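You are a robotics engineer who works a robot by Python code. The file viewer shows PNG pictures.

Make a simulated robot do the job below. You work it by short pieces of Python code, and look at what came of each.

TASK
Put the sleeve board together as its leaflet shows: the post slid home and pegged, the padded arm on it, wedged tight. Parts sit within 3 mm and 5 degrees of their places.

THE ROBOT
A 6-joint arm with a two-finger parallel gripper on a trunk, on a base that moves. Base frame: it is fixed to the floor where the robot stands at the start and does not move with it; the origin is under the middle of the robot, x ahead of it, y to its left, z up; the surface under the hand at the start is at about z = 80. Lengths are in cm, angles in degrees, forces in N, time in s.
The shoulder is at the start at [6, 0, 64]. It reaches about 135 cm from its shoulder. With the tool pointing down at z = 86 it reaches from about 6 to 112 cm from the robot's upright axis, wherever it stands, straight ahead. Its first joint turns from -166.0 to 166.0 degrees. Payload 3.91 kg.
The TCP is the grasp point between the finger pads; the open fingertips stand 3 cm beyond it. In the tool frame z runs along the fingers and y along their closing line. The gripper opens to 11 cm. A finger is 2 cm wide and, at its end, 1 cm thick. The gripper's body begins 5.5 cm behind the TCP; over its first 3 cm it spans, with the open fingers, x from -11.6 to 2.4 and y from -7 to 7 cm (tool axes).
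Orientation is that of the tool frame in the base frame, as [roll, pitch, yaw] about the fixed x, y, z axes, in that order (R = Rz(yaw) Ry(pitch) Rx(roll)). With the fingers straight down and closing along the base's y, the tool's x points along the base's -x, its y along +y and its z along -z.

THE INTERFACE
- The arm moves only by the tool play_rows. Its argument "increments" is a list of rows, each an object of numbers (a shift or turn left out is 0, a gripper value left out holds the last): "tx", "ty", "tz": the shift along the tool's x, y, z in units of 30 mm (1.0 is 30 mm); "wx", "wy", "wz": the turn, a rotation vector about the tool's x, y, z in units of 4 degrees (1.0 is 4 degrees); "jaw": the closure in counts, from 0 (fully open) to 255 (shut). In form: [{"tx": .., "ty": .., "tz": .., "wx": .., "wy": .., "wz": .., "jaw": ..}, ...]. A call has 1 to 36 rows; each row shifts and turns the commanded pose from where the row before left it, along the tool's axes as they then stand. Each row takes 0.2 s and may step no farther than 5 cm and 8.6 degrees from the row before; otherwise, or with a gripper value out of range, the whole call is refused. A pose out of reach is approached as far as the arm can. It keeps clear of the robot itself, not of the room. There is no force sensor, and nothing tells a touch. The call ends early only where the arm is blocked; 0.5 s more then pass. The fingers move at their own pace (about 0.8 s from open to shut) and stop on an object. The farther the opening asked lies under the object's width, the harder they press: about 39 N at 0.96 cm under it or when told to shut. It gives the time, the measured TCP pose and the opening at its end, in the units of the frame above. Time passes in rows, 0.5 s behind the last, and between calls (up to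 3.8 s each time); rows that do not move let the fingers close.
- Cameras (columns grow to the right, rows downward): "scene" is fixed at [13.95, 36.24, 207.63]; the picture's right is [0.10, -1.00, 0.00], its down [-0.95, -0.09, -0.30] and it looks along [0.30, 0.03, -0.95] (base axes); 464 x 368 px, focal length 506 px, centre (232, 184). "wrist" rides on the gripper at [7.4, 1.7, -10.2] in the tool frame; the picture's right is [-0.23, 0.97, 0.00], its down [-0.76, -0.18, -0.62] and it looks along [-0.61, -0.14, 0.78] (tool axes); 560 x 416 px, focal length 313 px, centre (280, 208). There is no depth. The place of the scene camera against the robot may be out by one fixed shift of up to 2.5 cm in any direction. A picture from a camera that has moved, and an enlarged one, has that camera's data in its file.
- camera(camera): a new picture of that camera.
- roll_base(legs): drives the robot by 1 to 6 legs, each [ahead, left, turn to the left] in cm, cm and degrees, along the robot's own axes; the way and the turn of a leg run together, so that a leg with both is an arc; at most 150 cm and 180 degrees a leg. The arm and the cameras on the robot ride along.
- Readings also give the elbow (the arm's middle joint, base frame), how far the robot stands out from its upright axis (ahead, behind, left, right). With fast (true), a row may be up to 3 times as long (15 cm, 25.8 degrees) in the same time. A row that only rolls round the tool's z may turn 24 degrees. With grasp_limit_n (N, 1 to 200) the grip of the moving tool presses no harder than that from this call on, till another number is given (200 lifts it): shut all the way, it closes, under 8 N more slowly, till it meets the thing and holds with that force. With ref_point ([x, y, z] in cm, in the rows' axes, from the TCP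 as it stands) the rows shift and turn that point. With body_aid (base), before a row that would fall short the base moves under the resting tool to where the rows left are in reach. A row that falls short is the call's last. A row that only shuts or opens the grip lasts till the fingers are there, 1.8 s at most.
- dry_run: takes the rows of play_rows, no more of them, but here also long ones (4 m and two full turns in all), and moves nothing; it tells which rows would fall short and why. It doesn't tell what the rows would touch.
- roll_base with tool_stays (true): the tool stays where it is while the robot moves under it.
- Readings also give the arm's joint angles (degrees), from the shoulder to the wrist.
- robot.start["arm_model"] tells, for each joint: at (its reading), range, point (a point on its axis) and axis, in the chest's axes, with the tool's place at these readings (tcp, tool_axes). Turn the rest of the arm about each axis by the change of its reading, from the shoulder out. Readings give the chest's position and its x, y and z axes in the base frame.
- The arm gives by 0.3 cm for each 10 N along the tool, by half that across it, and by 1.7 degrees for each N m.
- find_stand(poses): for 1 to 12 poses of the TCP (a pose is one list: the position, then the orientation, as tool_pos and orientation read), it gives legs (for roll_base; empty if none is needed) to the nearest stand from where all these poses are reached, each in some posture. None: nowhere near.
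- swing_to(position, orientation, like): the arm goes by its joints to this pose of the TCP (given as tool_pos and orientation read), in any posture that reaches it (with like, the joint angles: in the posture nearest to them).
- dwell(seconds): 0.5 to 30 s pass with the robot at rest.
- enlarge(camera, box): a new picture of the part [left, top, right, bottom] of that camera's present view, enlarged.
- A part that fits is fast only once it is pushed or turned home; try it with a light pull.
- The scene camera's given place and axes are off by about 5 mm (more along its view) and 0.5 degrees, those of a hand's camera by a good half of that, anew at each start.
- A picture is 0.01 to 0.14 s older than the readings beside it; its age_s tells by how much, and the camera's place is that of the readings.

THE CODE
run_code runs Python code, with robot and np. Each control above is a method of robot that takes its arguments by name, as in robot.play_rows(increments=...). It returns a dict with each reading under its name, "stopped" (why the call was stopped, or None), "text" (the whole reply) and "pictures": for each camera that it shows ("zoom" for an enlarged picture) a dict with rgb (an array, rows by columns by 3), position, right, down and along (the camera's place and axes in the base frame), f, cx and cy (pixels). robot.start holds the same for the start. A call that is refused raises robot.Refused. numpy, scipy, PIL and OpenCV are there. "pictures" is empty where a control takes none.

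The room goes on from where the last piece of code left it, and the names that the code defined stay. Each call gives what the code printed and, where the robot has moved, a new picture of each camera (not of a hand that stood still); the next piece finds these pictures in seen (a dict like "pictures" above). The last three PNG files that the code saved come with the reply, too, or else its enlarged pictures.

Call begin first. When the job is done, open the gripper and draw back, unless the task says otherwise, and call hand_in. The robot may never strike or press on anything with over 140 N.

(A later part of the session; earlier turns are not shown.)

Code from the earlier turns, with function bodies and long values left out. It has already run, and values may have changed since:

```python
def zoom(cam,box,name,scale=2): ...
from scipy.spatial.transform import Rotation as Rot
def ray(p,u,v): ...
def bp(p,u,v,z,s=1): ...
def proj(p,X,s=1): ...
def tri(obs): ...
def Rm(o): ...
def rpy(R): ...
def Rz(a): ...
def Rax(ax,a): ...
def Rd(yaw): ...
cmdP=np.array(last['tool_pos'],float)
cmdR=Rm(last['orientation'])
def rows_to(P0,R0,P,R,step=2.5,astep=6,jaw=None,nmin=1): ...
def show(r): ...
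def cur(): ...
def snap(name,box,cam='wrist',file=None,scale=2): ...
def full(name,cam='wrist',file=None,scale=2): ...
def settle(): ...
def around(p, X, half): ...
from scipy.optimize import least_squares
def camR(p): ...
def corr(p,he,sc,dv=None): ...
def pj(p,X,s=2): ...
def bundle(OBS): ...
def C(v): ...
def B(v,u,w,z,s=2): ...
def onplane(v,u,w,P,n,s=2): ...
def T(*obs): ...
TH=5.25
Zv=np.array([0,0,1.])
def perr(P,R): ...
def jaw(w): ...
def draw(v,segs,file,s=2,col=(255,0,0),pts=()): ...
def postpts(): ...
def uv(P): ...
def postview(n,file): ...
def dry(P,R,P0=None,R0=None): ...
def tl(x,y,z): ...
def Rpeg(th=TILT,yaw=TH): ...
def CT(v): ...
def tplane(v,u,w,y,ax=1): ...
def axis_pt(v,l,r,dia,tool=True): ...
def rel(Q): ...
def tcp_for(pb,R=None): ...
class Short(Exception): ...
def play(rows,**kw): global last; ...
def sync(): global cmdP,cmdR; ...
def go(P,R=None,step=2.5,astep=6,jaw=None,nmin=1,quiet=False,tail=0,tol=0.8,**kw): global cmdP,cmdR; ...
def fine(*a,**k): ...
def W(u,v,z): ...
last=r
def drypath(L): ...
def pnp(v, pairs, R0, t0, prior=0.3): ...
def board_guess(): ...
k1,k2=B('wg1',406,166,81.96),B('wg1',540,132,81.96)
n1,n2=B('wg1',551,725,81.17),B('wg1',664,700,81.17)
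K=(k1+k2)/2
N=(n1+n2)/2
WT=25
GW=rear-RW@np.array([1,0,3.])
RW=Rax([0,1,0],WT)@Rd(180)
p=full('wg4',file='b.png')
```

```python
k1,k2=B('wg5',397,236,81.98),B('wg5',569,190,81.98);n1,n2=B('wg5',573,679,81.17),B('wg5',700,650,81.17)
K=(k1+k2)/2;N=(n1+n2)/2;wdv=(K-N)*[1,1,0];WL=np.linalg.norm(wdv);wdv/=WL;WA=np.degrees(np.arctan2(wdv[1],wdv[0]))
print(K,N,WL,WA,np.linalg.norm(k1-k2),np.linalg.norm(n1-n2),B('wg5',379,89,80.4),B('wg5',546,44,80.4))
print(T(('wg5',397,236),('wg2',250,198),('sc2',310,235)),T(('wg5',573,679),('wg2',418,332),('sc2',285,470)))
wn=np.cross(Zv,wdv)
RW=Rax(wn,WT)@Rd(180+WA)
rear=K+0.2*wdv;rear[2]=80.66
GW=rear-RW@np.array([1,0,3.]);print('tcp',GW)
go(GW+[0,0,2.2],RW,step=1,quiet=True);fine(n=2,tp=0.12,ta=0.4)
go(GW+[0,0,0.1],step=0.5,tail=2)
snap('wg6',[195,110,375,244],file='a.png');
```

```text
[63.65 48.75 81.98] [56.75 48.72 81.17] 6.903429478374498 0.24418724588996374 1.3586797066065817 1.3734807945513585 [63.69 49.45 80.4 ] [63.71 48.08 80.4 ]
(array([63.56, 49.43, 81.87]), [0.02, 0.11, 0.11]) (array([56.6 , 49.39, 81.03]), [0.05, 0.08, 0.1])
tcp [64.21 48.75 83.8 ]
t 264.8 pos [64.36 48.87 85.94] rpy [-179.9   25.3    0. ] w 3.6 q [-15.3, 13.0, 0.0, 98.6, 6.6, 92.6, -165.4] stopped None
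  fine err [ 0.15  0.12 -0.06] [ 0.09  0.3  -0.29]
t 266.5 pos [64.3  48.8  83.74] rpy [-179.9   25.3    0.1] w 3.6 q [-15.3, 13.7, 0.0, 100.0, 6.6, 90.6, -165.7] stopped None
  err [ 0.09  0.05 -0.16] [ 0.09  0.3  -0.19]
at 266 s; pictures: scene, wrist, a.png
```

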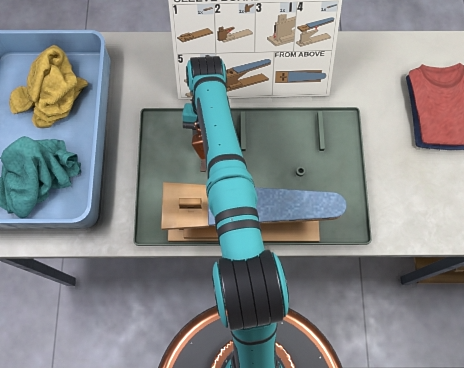

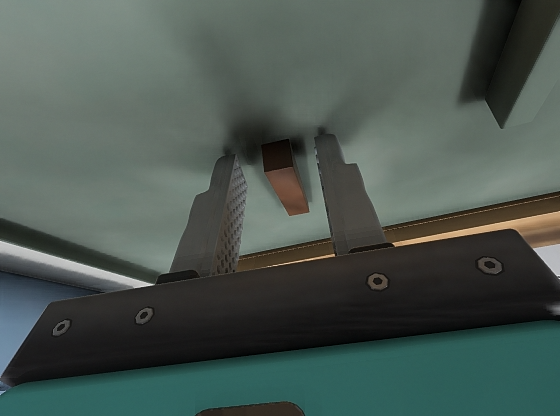

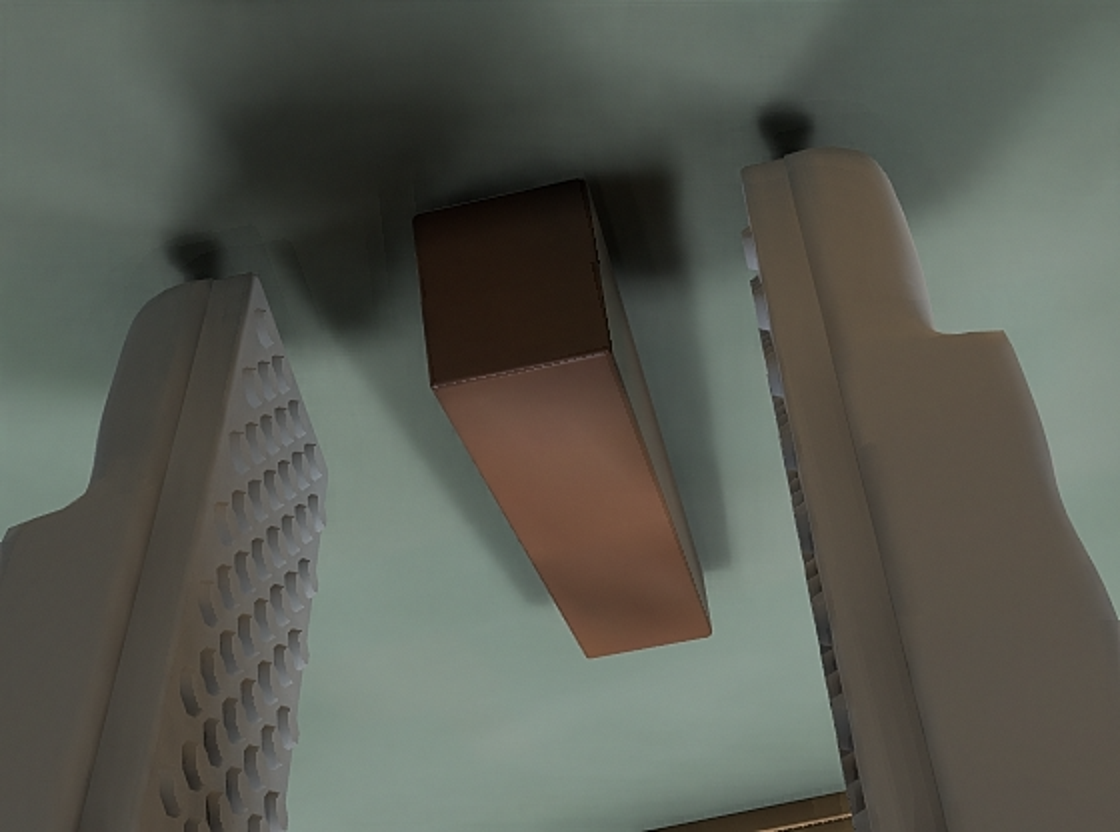

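```python
show(play([dict(jaw=jaw(2.1))]+[dict(tx=0.0)]))
show(play([dict(jaw=255)]+[dict(tx=0.0)]*3,grasp_limit_n=25))
GP,GR=cur()
snap('wg7',[195,110,375,244],file='a.png')
go(cmdP+[0,0,2],step=0.5,quiet=True)
go(cmdP+[0,0,8],step=1.5,tail=2)
snap('wg8',[195,110,375,244],file='b.png');
```

```text
t 267.2 pos [64.27 48.76 83.71] rpy [-180.    24.9    0.2] w 2.11 q [-15.3, 13.5, 0.0, 100.2, 6.5, 90.1, -165.7] stopped None
t 268.6 pos [64.35 48.79 83.74] rpy [179.9  25.   -0.1] w 1.34 q [-15.3, 13.6, 0.0, 100.0, 6.5, 90.3, -165.6] stopped None
t 271.5 pos [64.57 48.7  93.72] rpy [179.8  25.    0.1] w 1.34 q [-15.2, 11.4, 0.0, 92.4, 6.6, 100.1, -164.6] stopped None
  err [ 0.36 -0.05 -0.18] [-0.18 -0.   -0.06]
at 272 s; pictures: scene, wrist, a.png, b.png
```

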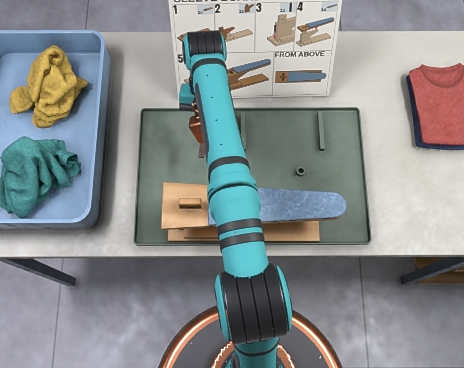

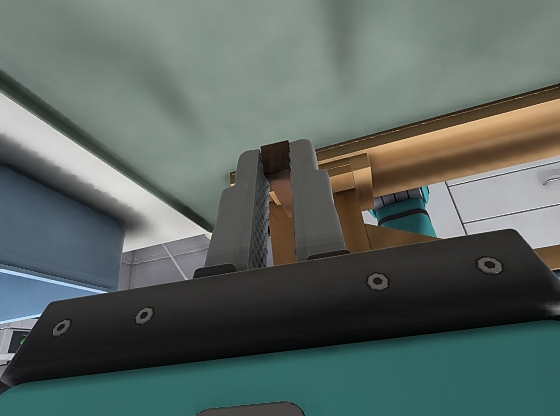

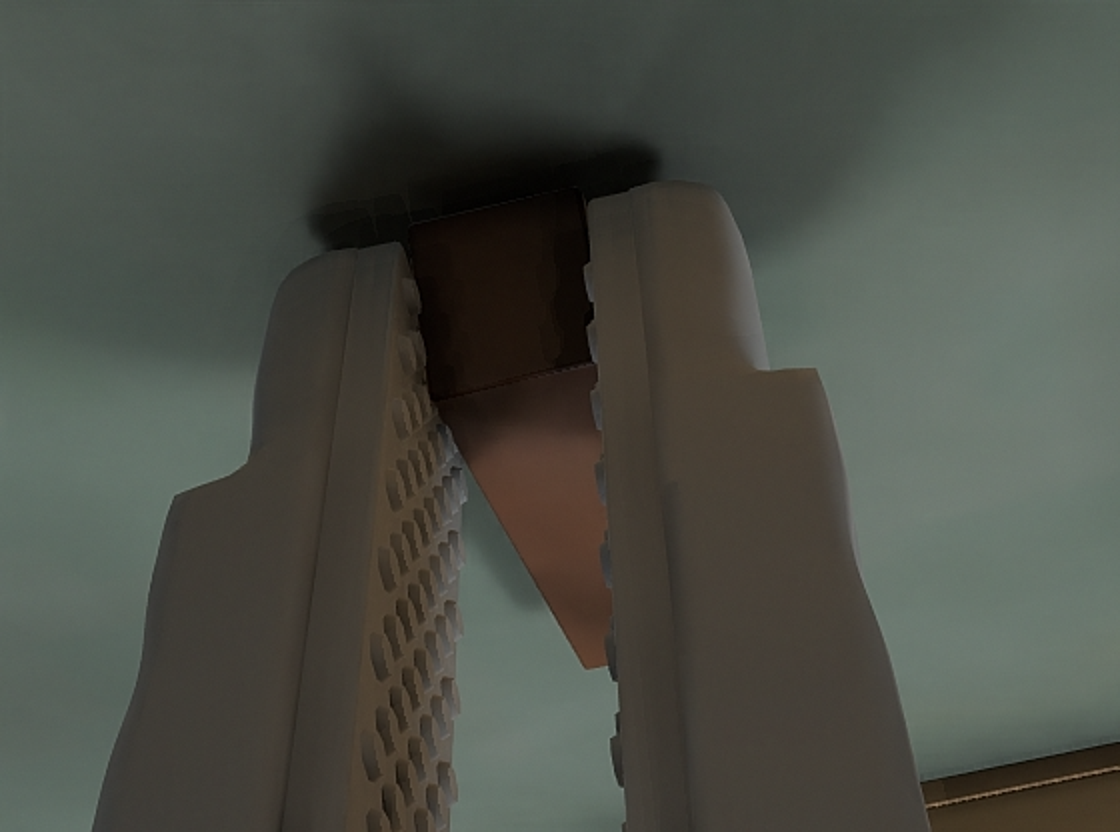

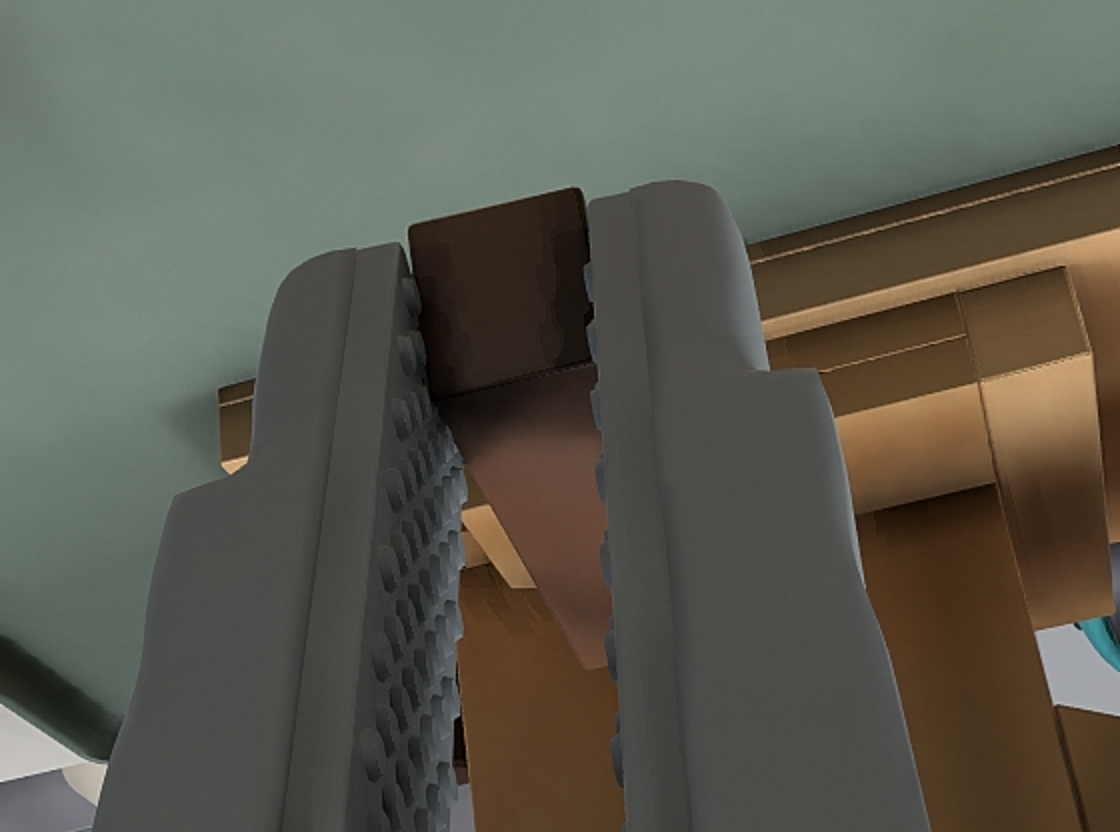

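```python
Aw=-wdv;Bw=np.cross(Zv,Aw);RWo=np.stack([Aw,Bw,Zv],1);Ow=np.array([K[0],K[1],80.4])+0.03*wdv
R0=GR.T@RWo;t0=GR.T@(Ow-GP)
hw=0.69
# picture left = world +y = -Bw side
print(Bw)
Rw6,tw6=pnp('wg6',[((0,-hw,0),(412,218)),((0,hw,0),(585,178)),((0,-hw,1.6),(432,389)),((0,hw,1.6),(611,351)),((6.95,-hw,0.78),(587,659)),((6.95,hw,0.78),(712,635))],R0,t0,prior=0.4)
Rw,tw=pnp('wg8',[((0,-hw,0),(407,227)),((0,hw,0),(582,186)),((0,-hw,1.6),(428,401)),((6.95,-hw,0.78),(585,669))],Rw6,tw6,prior=0.4)
print(Rw,tw,'rear corner in wedge frame',Rw.T@(np.array([1,0,3.])-tw),'front',Rw.T@(np.array([-1,0,3.])-tw))
AY=TH+0.45
Va=Rz(AY)@np.array([1,0,0.]);Ua=Rz(AY)@np.array([0,-1,0.])
RI=Rz(AY)@Rw.T;print(rpy(RI))
HC=W(-5.6,-0.9,95.6)   # middle of the hole's near edge, on the arm's top
def tcp_w(tip,R=None):
    R=RI if R is None else R
    return np.array(tip)-R@(tw+Rw@np.array([6.95,0,0]))
t_pre=tcp_w(HC-1.5*Va+[0,0,2]);print(t_pre)
path=[([62,48,112],Rd(175)),([52,48,114],Rd(90)),([38,48,113],Rd(AY)),(t_pre+[0,0,5],RI),(t_pre,RI),(tcp_w(HC+4.8*Va),RI)]
print(drypath(path))
```

```text
[ 0. -1.  0.]
pnp res px [ 1. -0.  0.  1. -2. -0.  0. -0. -0. -0.  0.  0.] d [ 0.11 -0.09  0.19  0.2   0.24 -0.09]
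pnp res px [ 1. -0.  0.  1. -2. -0.  0.  0.] d [ 0.06 -0.01 -0.25  0.26  0.11 -0.12]
[[-0.9   0.01 -0.43]
 [ 0.01  1.    0.01]
 [ 0.43  0.01 -0.9 ]] [ 0.97 -0.07  3.26] rear corner in wedge frame [-0.14  0.07  0.22] front [1.67 0.05 1.08]
[ 179.34   25.35 -174.88]
[ 33.54  48.15 100.96]
16 rows [16]
every row is in reach
at 272 s; pictures: scene, wrist
```

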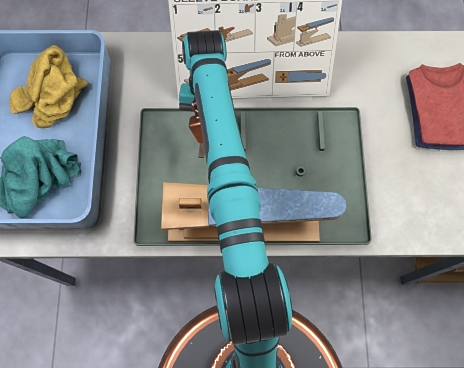

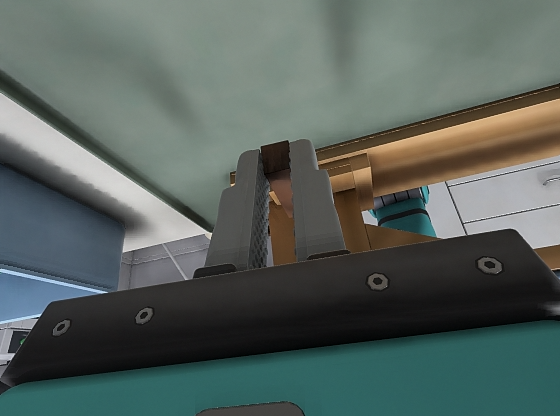

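```python
go([64,48.5,101],Rax([0,1,0],15)@Rd(178),quiet=True)
for P_,R_ in path[:4]: go(P_,R_,astep=7,quiet=True)
go(t_pre,RI,step=1,quiet=True);fine(n=3,tp=0.12,ta=0.3)
p=full('wi0',file='b.png');snap('wi1',[200,130,380,264],file='a.png');
```

```text
t 286.4 pos [ 33.46  48.18 101.  ] rpy [ 179.5   25.2 -174.8] w 1.34 q [-41.1, -32.7, 0.0, 124.2, -15.3, 68.3, 39.3] stopped None
  fine err [-0.08  0.03  0.04] [-0.16  0.13  0.01]
at 286 s; pictures: scene, wrist, b.png, a.png
```

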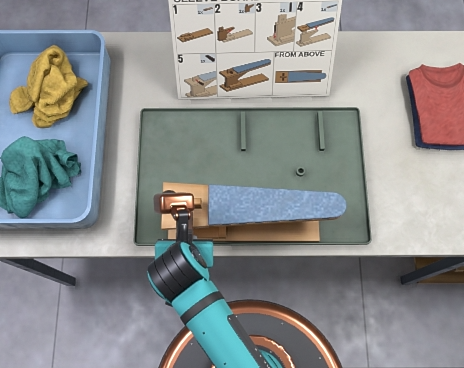

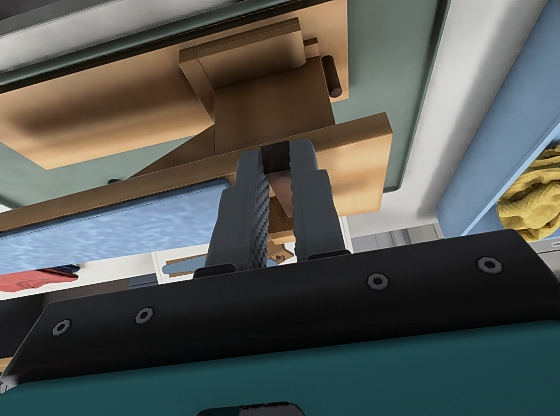

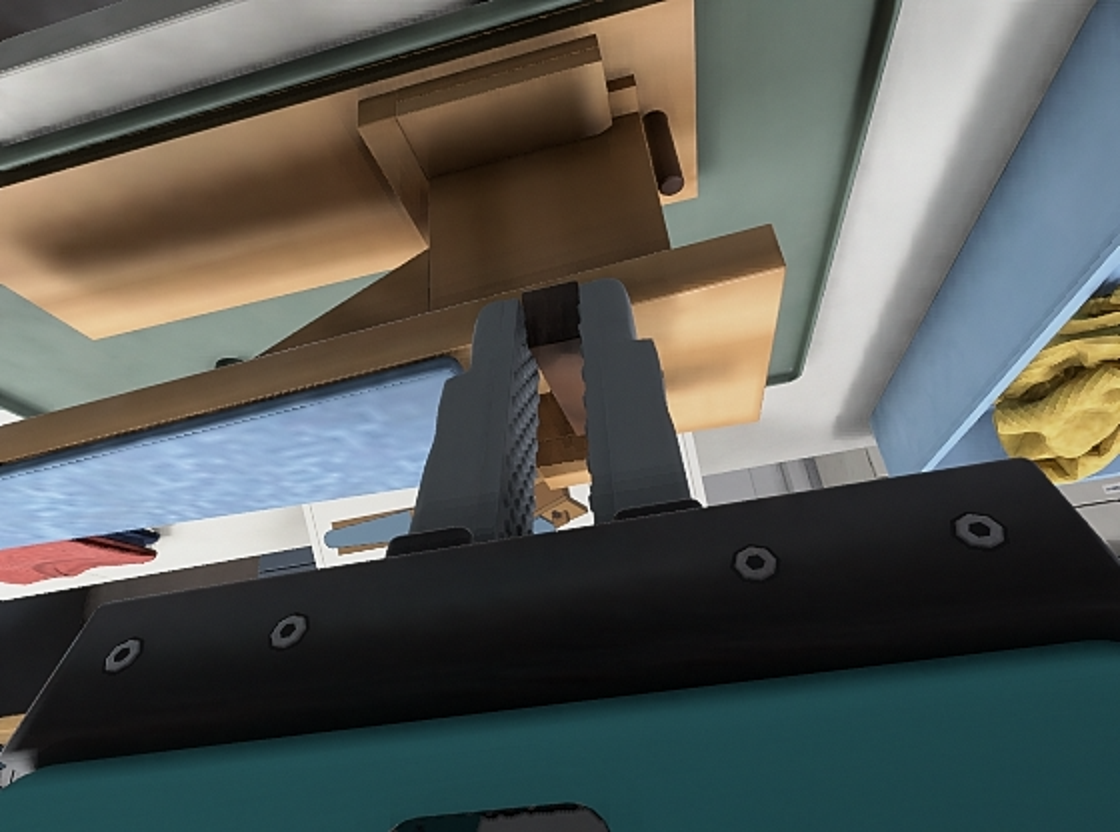

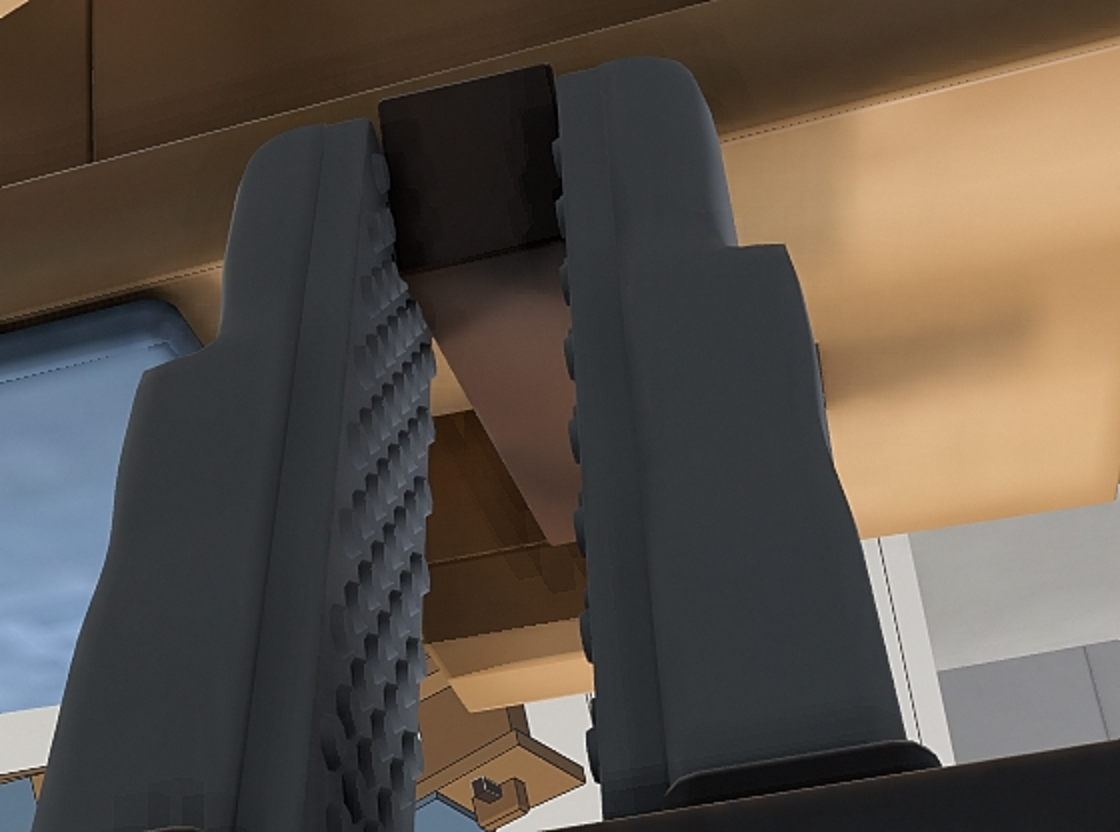

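```python
go(cmdP-[0,0,1.7]+0.7*Va,step=0.4,tail=2)
p=full('wi2');snap('wi3',[250,180,343,249],file='a.png');snap('wi4',[200,130,440,308],file='b.png');
```

```text
t 288.1 pos [34.17 48.37 99.39] rpy [ 179.5   25.2 -174.8] w 1.34 q [-40.3, -32.2, 0.0, 125.6, -15.2, 66.2, 39.0] stopped None
  err [-0.07  0.15  0.13] [-0.16  0.13  0.01]
at 288 s; pictures: scene, wrist, a.png, b.png
```

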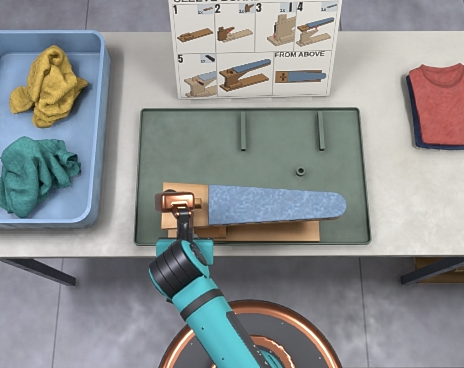

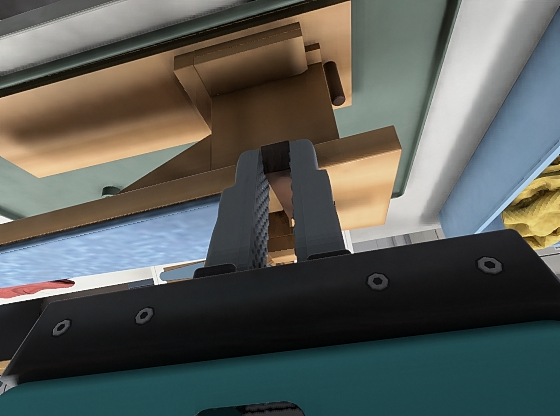

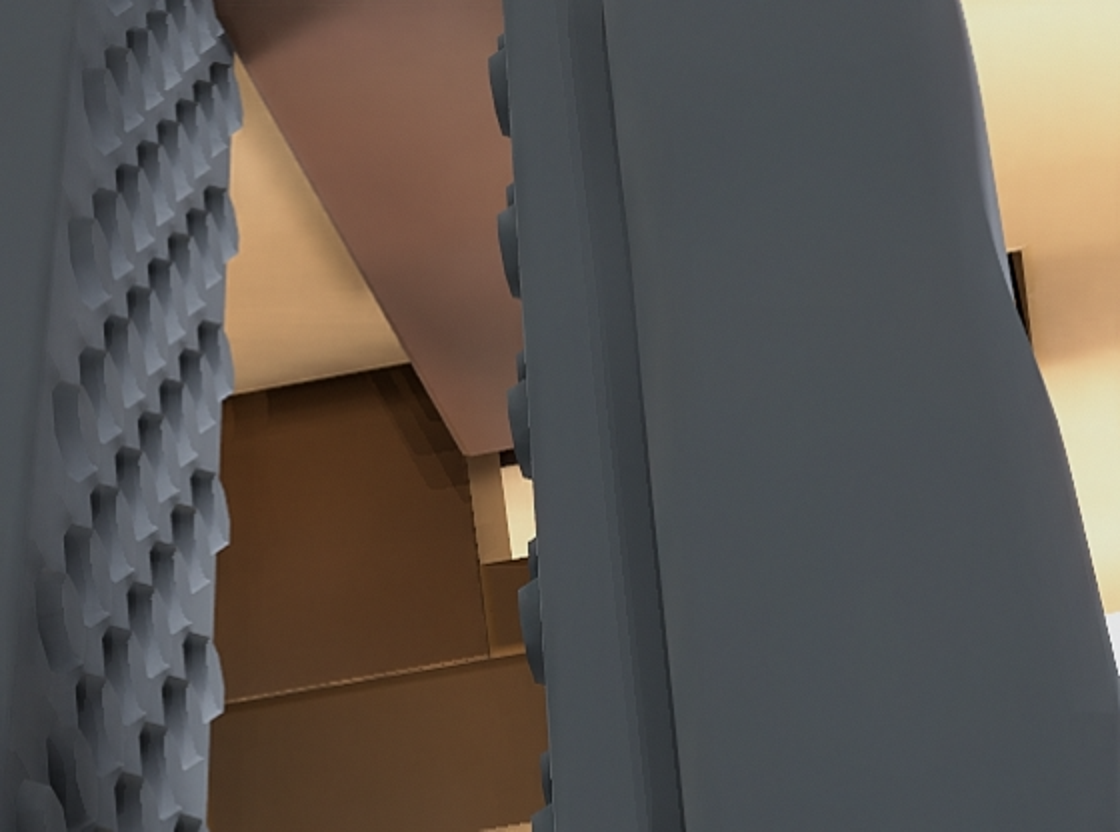

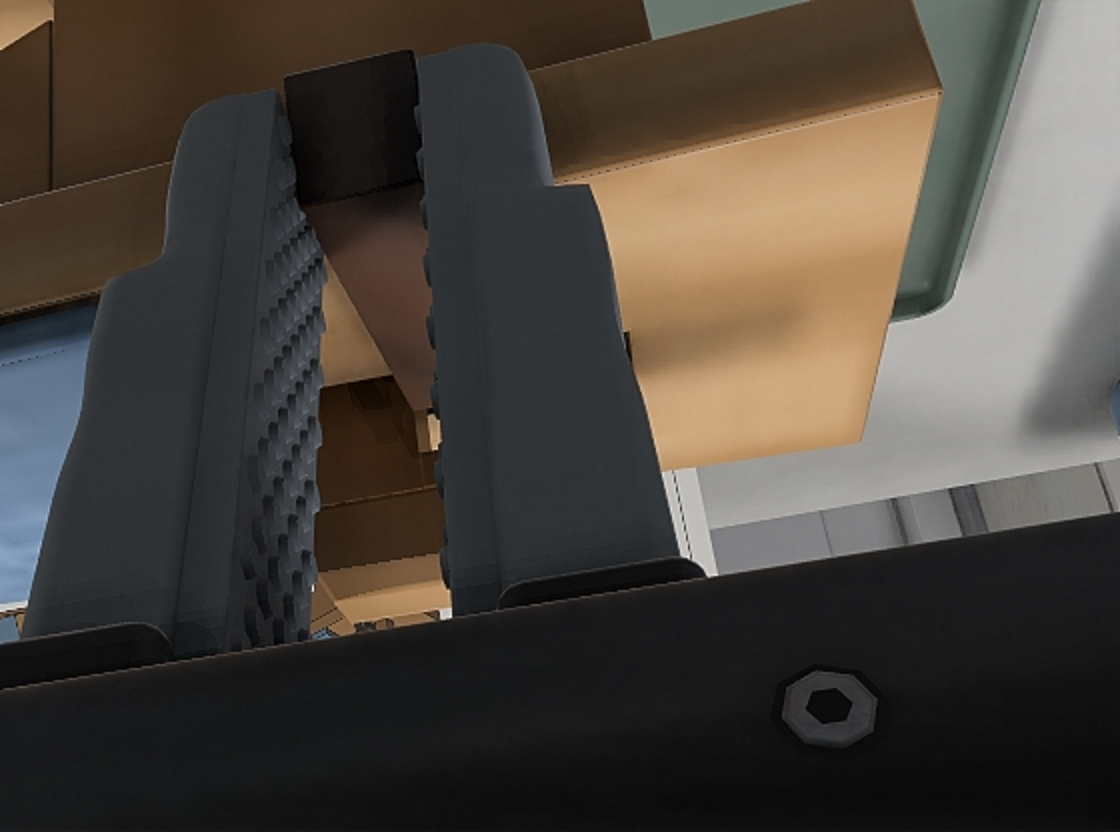

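```python
def pnp2(obs,R0,t0,prior=0.3):
    def f(x):
        R=Rot.from_rotvec(np.radians(x[3:])).as_matrix()@R0
        return np.concatenate([(pj(CT(v),R@np.array(a,float)+t0+x[:3])-np.array(u))/2.5 for v,a,u in obs]+[x[3:]/prior])
    s=least_squares(f,np.zeros(6),loss='soft_l1');x=s.x
    print('res',np.round(s.fun[:-3]*2.5,0),'d',x)
    return Rot.from_rotvec(np.radians(x[3:])).as_matrix()@R0,t0+x[:3]
P,R=cur()
Rh,th=pnp2([('wi4',(-4.65,6.355,0),(943,92)),('wi4',(6.25,6.355,0),(862,441)),('wi3',(-0.04,2.6,0),(1022,250)),('wi3',(0,-0.765,1.35),(481,564)),('wi3',(0,-0.765,1.9),(490,657))],R.T@Rz(AY),R.T@(HC-P),prior=0.4)
for a in ((6.95,-hw,0.78),(6.95,0,0),(0,0,0)): print(a,Rh.T@(tw+Rw@np.array(a)-th))
def wplane(v,u,w,a):
    o,d=ray(CT(v),u/2,w/2);o=Rw.T@(o-tw);d=Rw.T@d;return o+d*(a-o[0])/d[0]
print('tip corner',wplane('wi3',466,458,6.95))
for a in (7.6,7.8,8.0): print(a,'hole edge',wplane('wi3',481,564,a),wplane('wi3',490,657,a),'floor',wplane('wi3',411,363,a-0.04))
```

```text
res [-4. -0. -4.  2.  9. -6. -2.  3.  1.  0.] d [ 0.03  0.11 -0.24 -0.58  0.21  0.26]
(6.95, -0.69, 0.78) [-0.73 -0.64  0.99]
(6.95, 0, 0) [-0.73  0.04  0.2 ]
(0, 0, 0) [-7.68  0.04  0.2 ]
tip corner [ 6.95 -0.71  0.79]
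7.6 hole edge [ 7.6  -0.8   1.15] [ 7.6  -0.82  1.72] floor [ 7.56 -1.04 -0.15]
7.8 hole edge [ 7.8  -0.82  1.07] [ 7.8  -0.84  1.64] floor [ 7.76 -1.06 -0.25]
8.0 hole edge [ 8.   -0.85  0.98] [ 8.   -0.87  1.56] floor [ 7.96 -1.09 -0.35]
at 288 s; pictures: none, as the robot has not moved
```

```python
go(cmdP-[0,0,0.13]+0.03*Ua+0.4*Va,step=0.25,tail=2)
snap('wi5',[250,180,343,249],file='a.png')
go(cmdP+1.2*Va,step=0.2,tail=2)
snap('wi6',[250,170,343,239],file='b.png');
```

```text
t 288.9 pos [34.52 48.25 99.28] rpy [ 179.5   25.1 -174.8] w 1.34 q [-39.8, -31.9, 0.0, 125.5, -15.1, 65.8, 38.6] stopped None
  err [-0.12  0.02  0.15] [-0.17  0.23  0.01]
t 290.8 pos [35.58 48.49 99.25] rpy [ 179.5   25.1 -174.7] w 1.34 q [-38.5, -30.9, 0.0, 125.2, -14.6, 64.9, 37.3] stopped None
  err [-0.25  0.14  0.12] [-0.17  0.23  0.11]
at 291 s; pictures: scene, wrist, a.png, b.png
```

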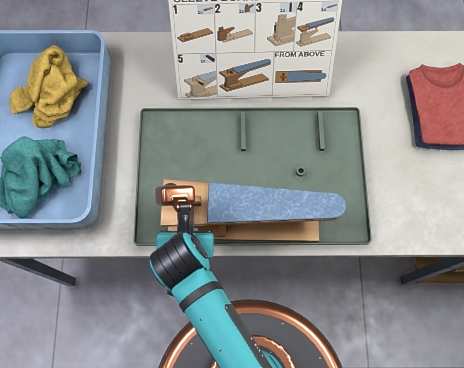

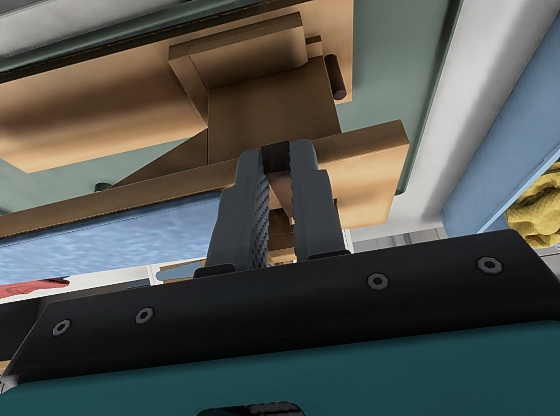

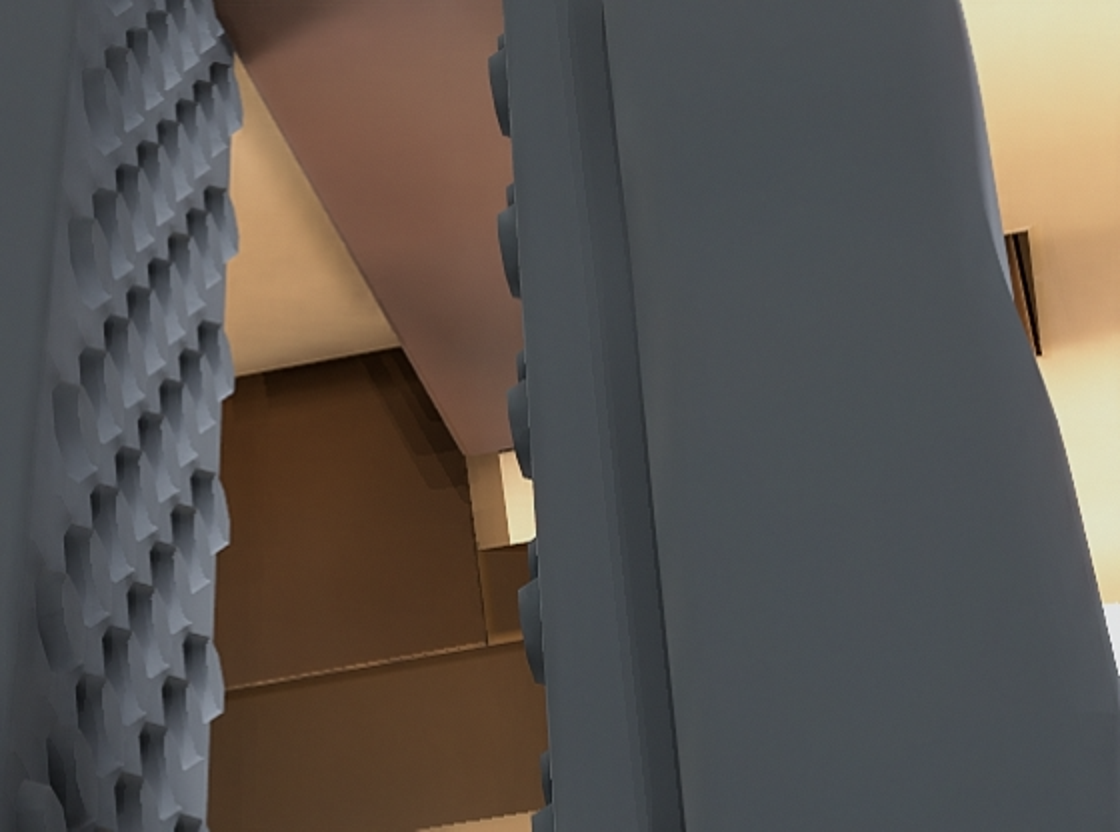

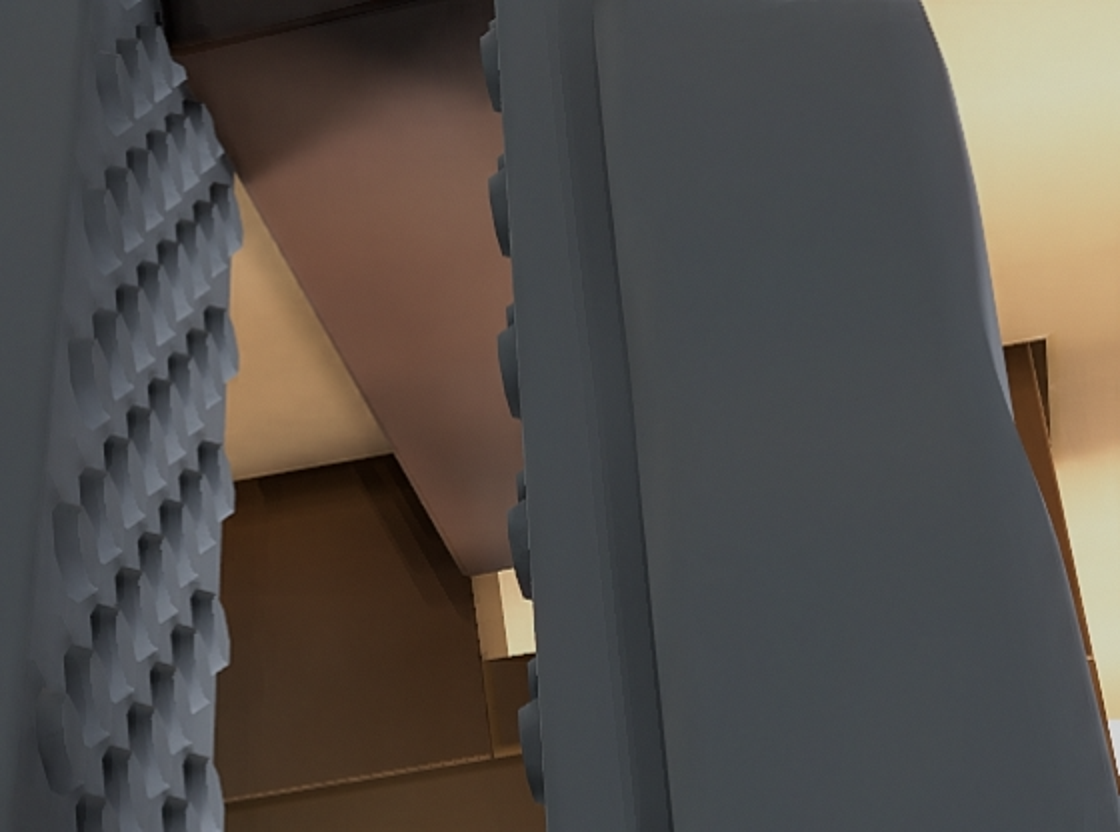

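```python
go(cmdP-1.2*Va,step=0.15,tail=2)
go(cmdP-0.11*Ua,tail=2)
snap('wi7',[250,170,343,239],file='a.png')
snap('sc3',[150,165,360,255],cam='scene',file='b.png');
```

```text
t 293.1 pos [34.51 48.1  99.23] rpy [ 179.5   25.1 -174.7] w 1.34 q [-39.8, -31.9, 0.0, 125.6, -15.1, 65.7, 38.6] stopped None
  err [-0.13 -0.13  0.1 ] [-0.17  0.23  0.11]
t 293.8 pos [34.53 48.43 99.33] rpy [ 179.5   25.1 -174.8] w 1.34 q [-39.8, -31.9, 0.0, 125.6, -15.1, 65.8, 38.6] stopped None
  err [-0.1   0.09  0.2 ] [-0.17  0.23  0.01]
at 294 s; pictures: scene, wrist, a.png, b.png
```

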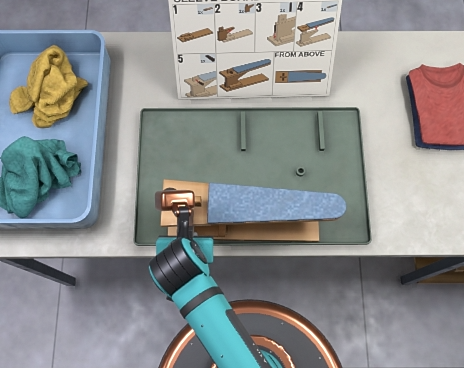

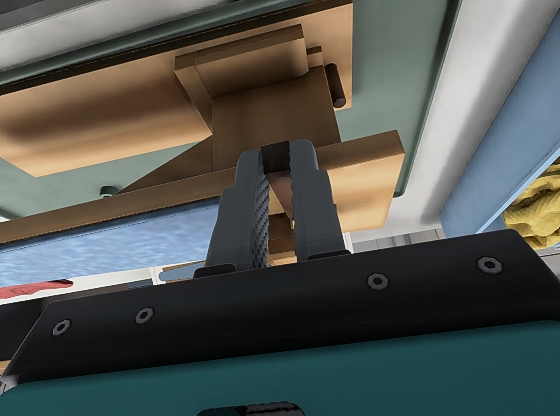

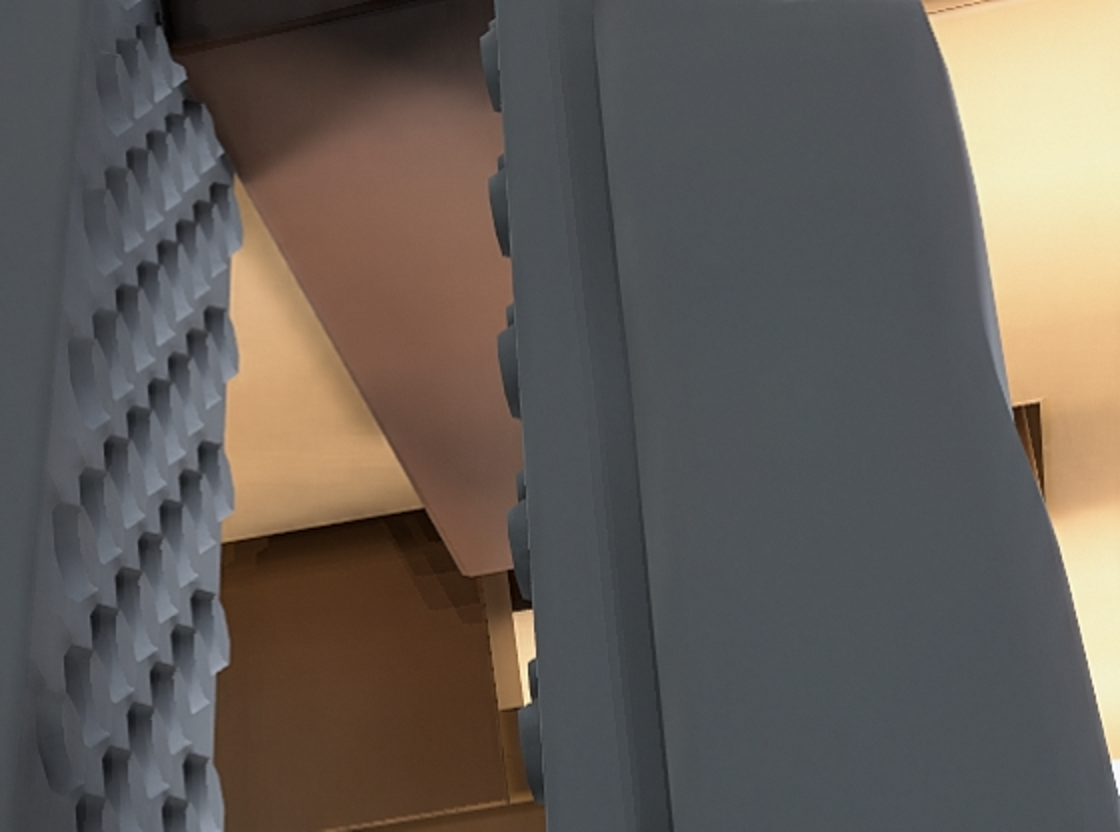

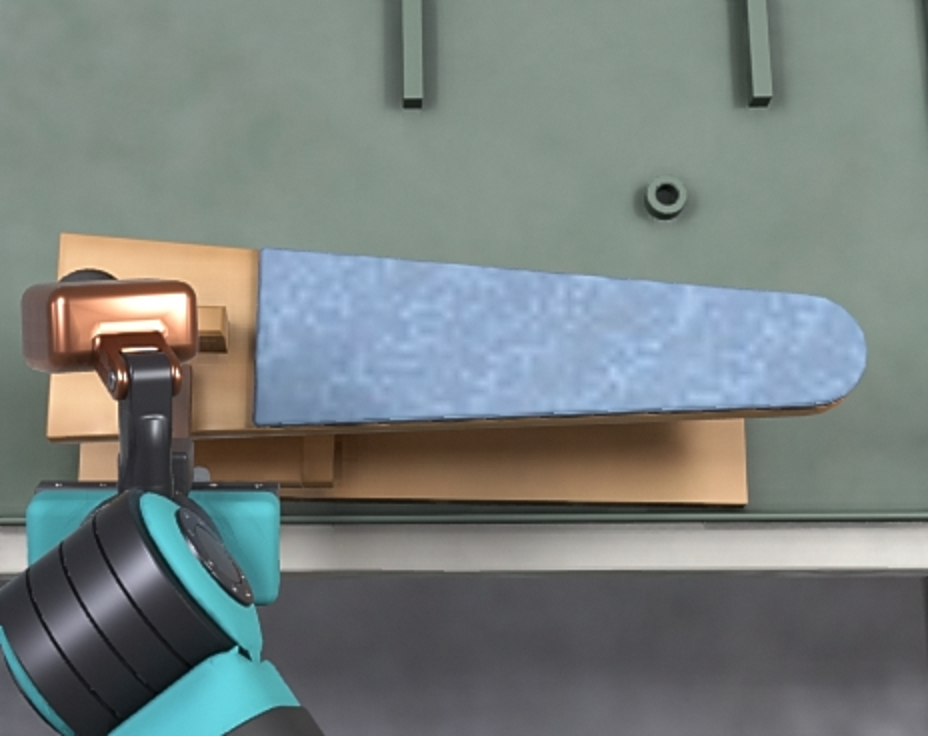

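```python
def wplane3(v,u,w,val,ax):
    o,d=ray(CT(v),u/2,w/2);o=Rw.T@(o-tw);d=Rw.T@d;return o+d*(val-o[ax])/d[ax]
print('contact',wplane('wi6',485,660,6.95),wplane('wi6',493,757,6.95),wplane('wi6',395,454,6.91),wplane('wi6',1046,339,6.91))
def gap(v,seam,roof,slotc):
    c0=wplane('wi6',493,757,6.95)[2];s=wplane3(v,*seam,c0,2)
    print(v,'seam',s,'roof',wplane(v,*roof,s[0]),'slot corner',wplane(v,*slotc,s[0]-0.04))
gap('wi7',(510,803),(501,711),(1041,399))
gap('wi5',(486,644),(479,550),(1029,229))
gap('wi3',(490,657),(481,564),(1022,250))
a1,a2=B('sc3',62,233,95.6),B('sc3',47,438,95.6);a3=(B('sc3',825,297,96.3)+B('sc3',825,401,96.3))/2
d=a3-(a1+a2)/2;AY2=np.degrees(np.arctan2(d[0],-d[1]));print(AY2,np.degrees(np.arctan2(*(a1-a2)[[1,0]])),uv((a1+a2)/2))
```

```text
contact [ 6.95 -0.67  1.29] [ 6.95 -0.7   1.86] [ 6.91 -1.01 -0.03] [6.91 2.64 0.05]
wi7 seam [ 7.67 -0.74  1.86] roof [ 7.67 -0.71  1.31] slot corner [7.63 2.58 0.06]
wi5 seam [ 7.04 -0.76  1.86] roof [ 7.04 -0.72  1.31] slot corner [7.   2.54 0.05]
wi3 seam [ 7.23 -0.77  1.86] roof [ 7.23 -0.75  1.31] slot corner [7.19 2.49 0.07]
4.274292527545596 4.0119379597074465 [-12.15   0.5   95.6 ]
at 294 s; pictures: none, as the robot has not moved
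```

```python
tip_t=tw+Rw@np.array([6.95,0,0])
tipw=cmdP+cmdR@tip_t
AY=4.25;Va=Rz(AY)@np.array([1,0,0.]);Ua=Rz(AY)@np.array([0,-1,0.])
Rn=Rz(-1.4)@cmdR
go(tipw-0.08*Ua+[0,0,0.08]+0.3*Va-Rn@tip_t,Rn,step=0.15,astep=0.5,tail=2)
snap('wi8',[250,170,343,239],file='a.png');
```

```text
t 294.9 pos [34.82 48.6  99.38] rpy [ 179.5   25.4 -176.3] w 1.34 q [-40.5, -31.4, 0.0, 125.2, -15.9, 66.0, 41.0] stopped None
  err [-0.09 -0.03  0.17] [-0.14 -0.06 -0.09]
at 295 s; pictures: scene, wrist, a.png
```

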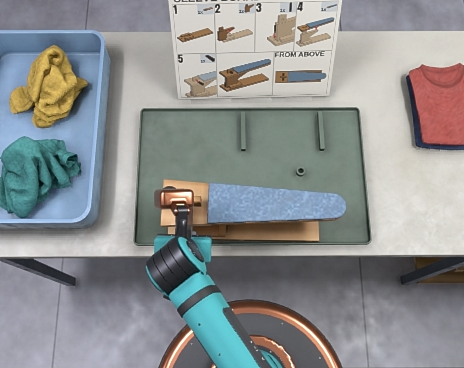

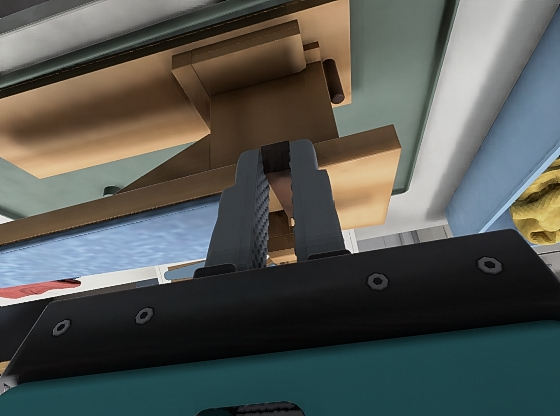

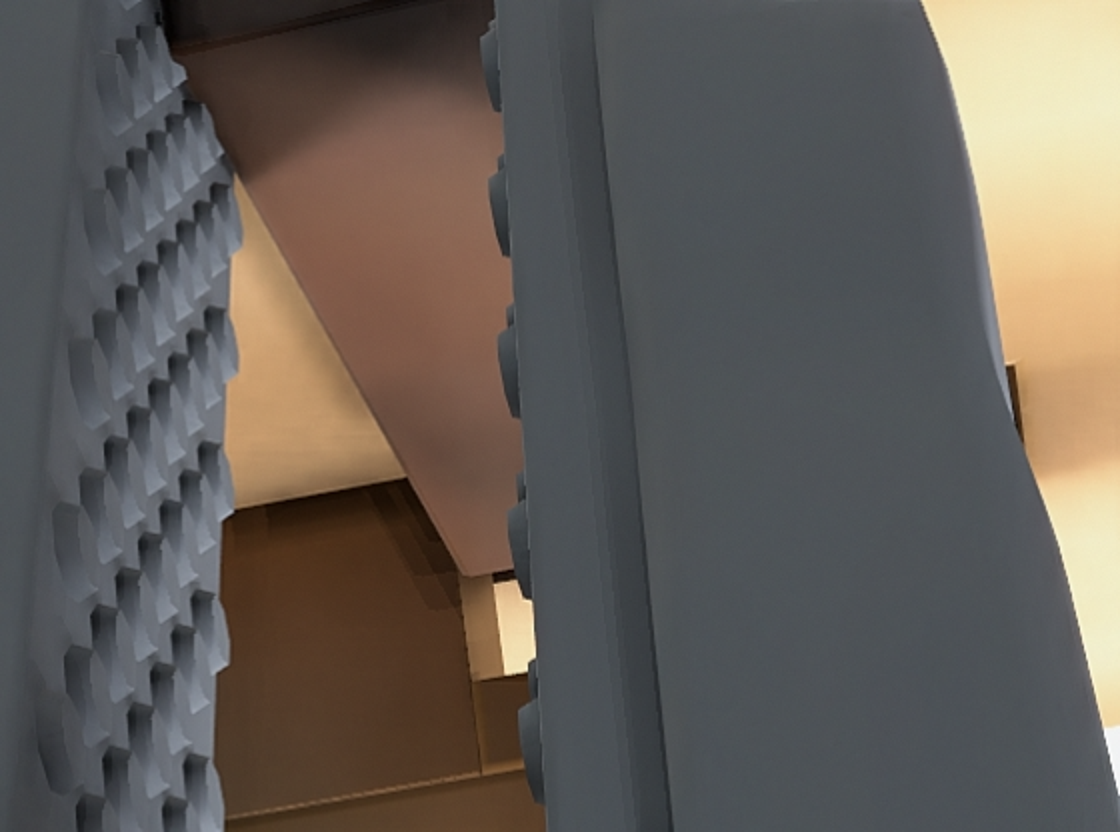

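```python
gap('wi8',(482,773),(472,681),(1016,364))
go(cmdP+0.7*Va,step=0.15,tail=2)
snap('wi9',[250,170,343,239],file='a.png');
```

```text
wi8 seam [ 7.15 -0.8   1.86] roof [ 7.15 -0.79  1.32] slot corner [7.11 2.46 0.07]
t 296.4 pos [35.53 48.59 99.45] rpy [ 179.5   25.4 -176.3] w 1.34 q [-39.4, -30.8, 0.0, 124.8, -15.6, 65.6, 40.0] stopped None
  err [-0.07 -0.09  0.24] [-0.14 -0.06 -0.09]
at 296 s; pictures: scene, wrist, a.png
```

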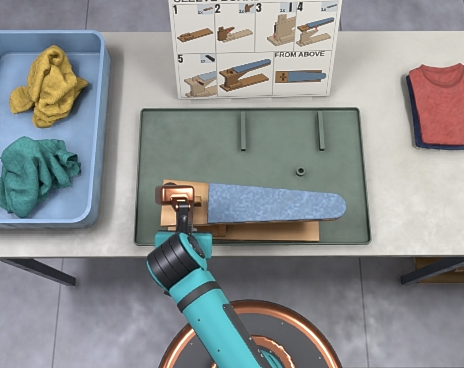

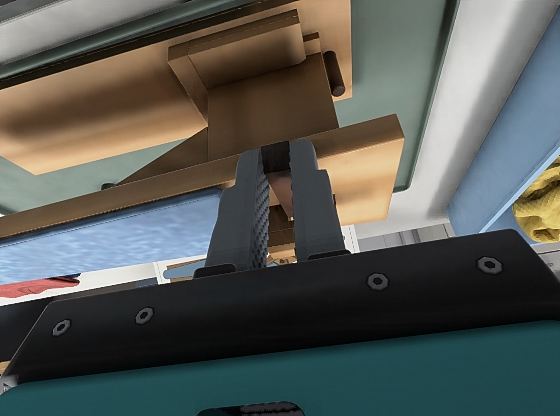

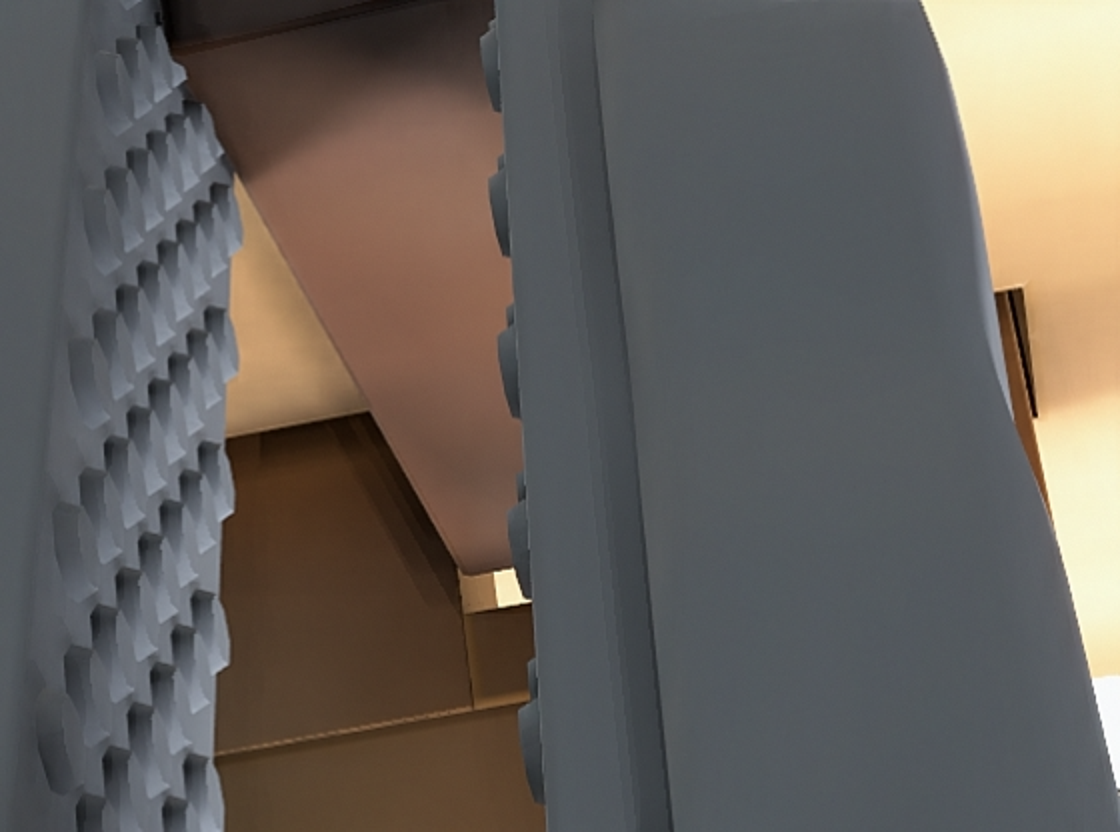

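```python
def depth(v,seam):
    c0=wplane('wi6',493,757,6.95)[2];s=wplane3(v,*seam,c0,2);print(v,'face at',s)
depth('wi9',(472,708))
go(cmdP+1.6*Va,step=0.2,tail=2)
snap('wj1',[240,150,353,234],file='a.png')
snap('sc4',[150,165,360,255],cam='scene',file='b.png');
```

```text
wi9 face at [ 6.22 -0.68  1.86]
t 298.5 pos [37.12 48.87 99.23] rpy [ 179.4   25.2 -176.4] w 1.34 q [-37.9, -29.4, 0.0, 124.2, -15.1, 64.4, 38.6] stopped None
  err [-0.08  0.07  0.02] [-0.07  0.14 -0.14]
at 299 s; pictures: scene, wrist, a.png, b.png
```

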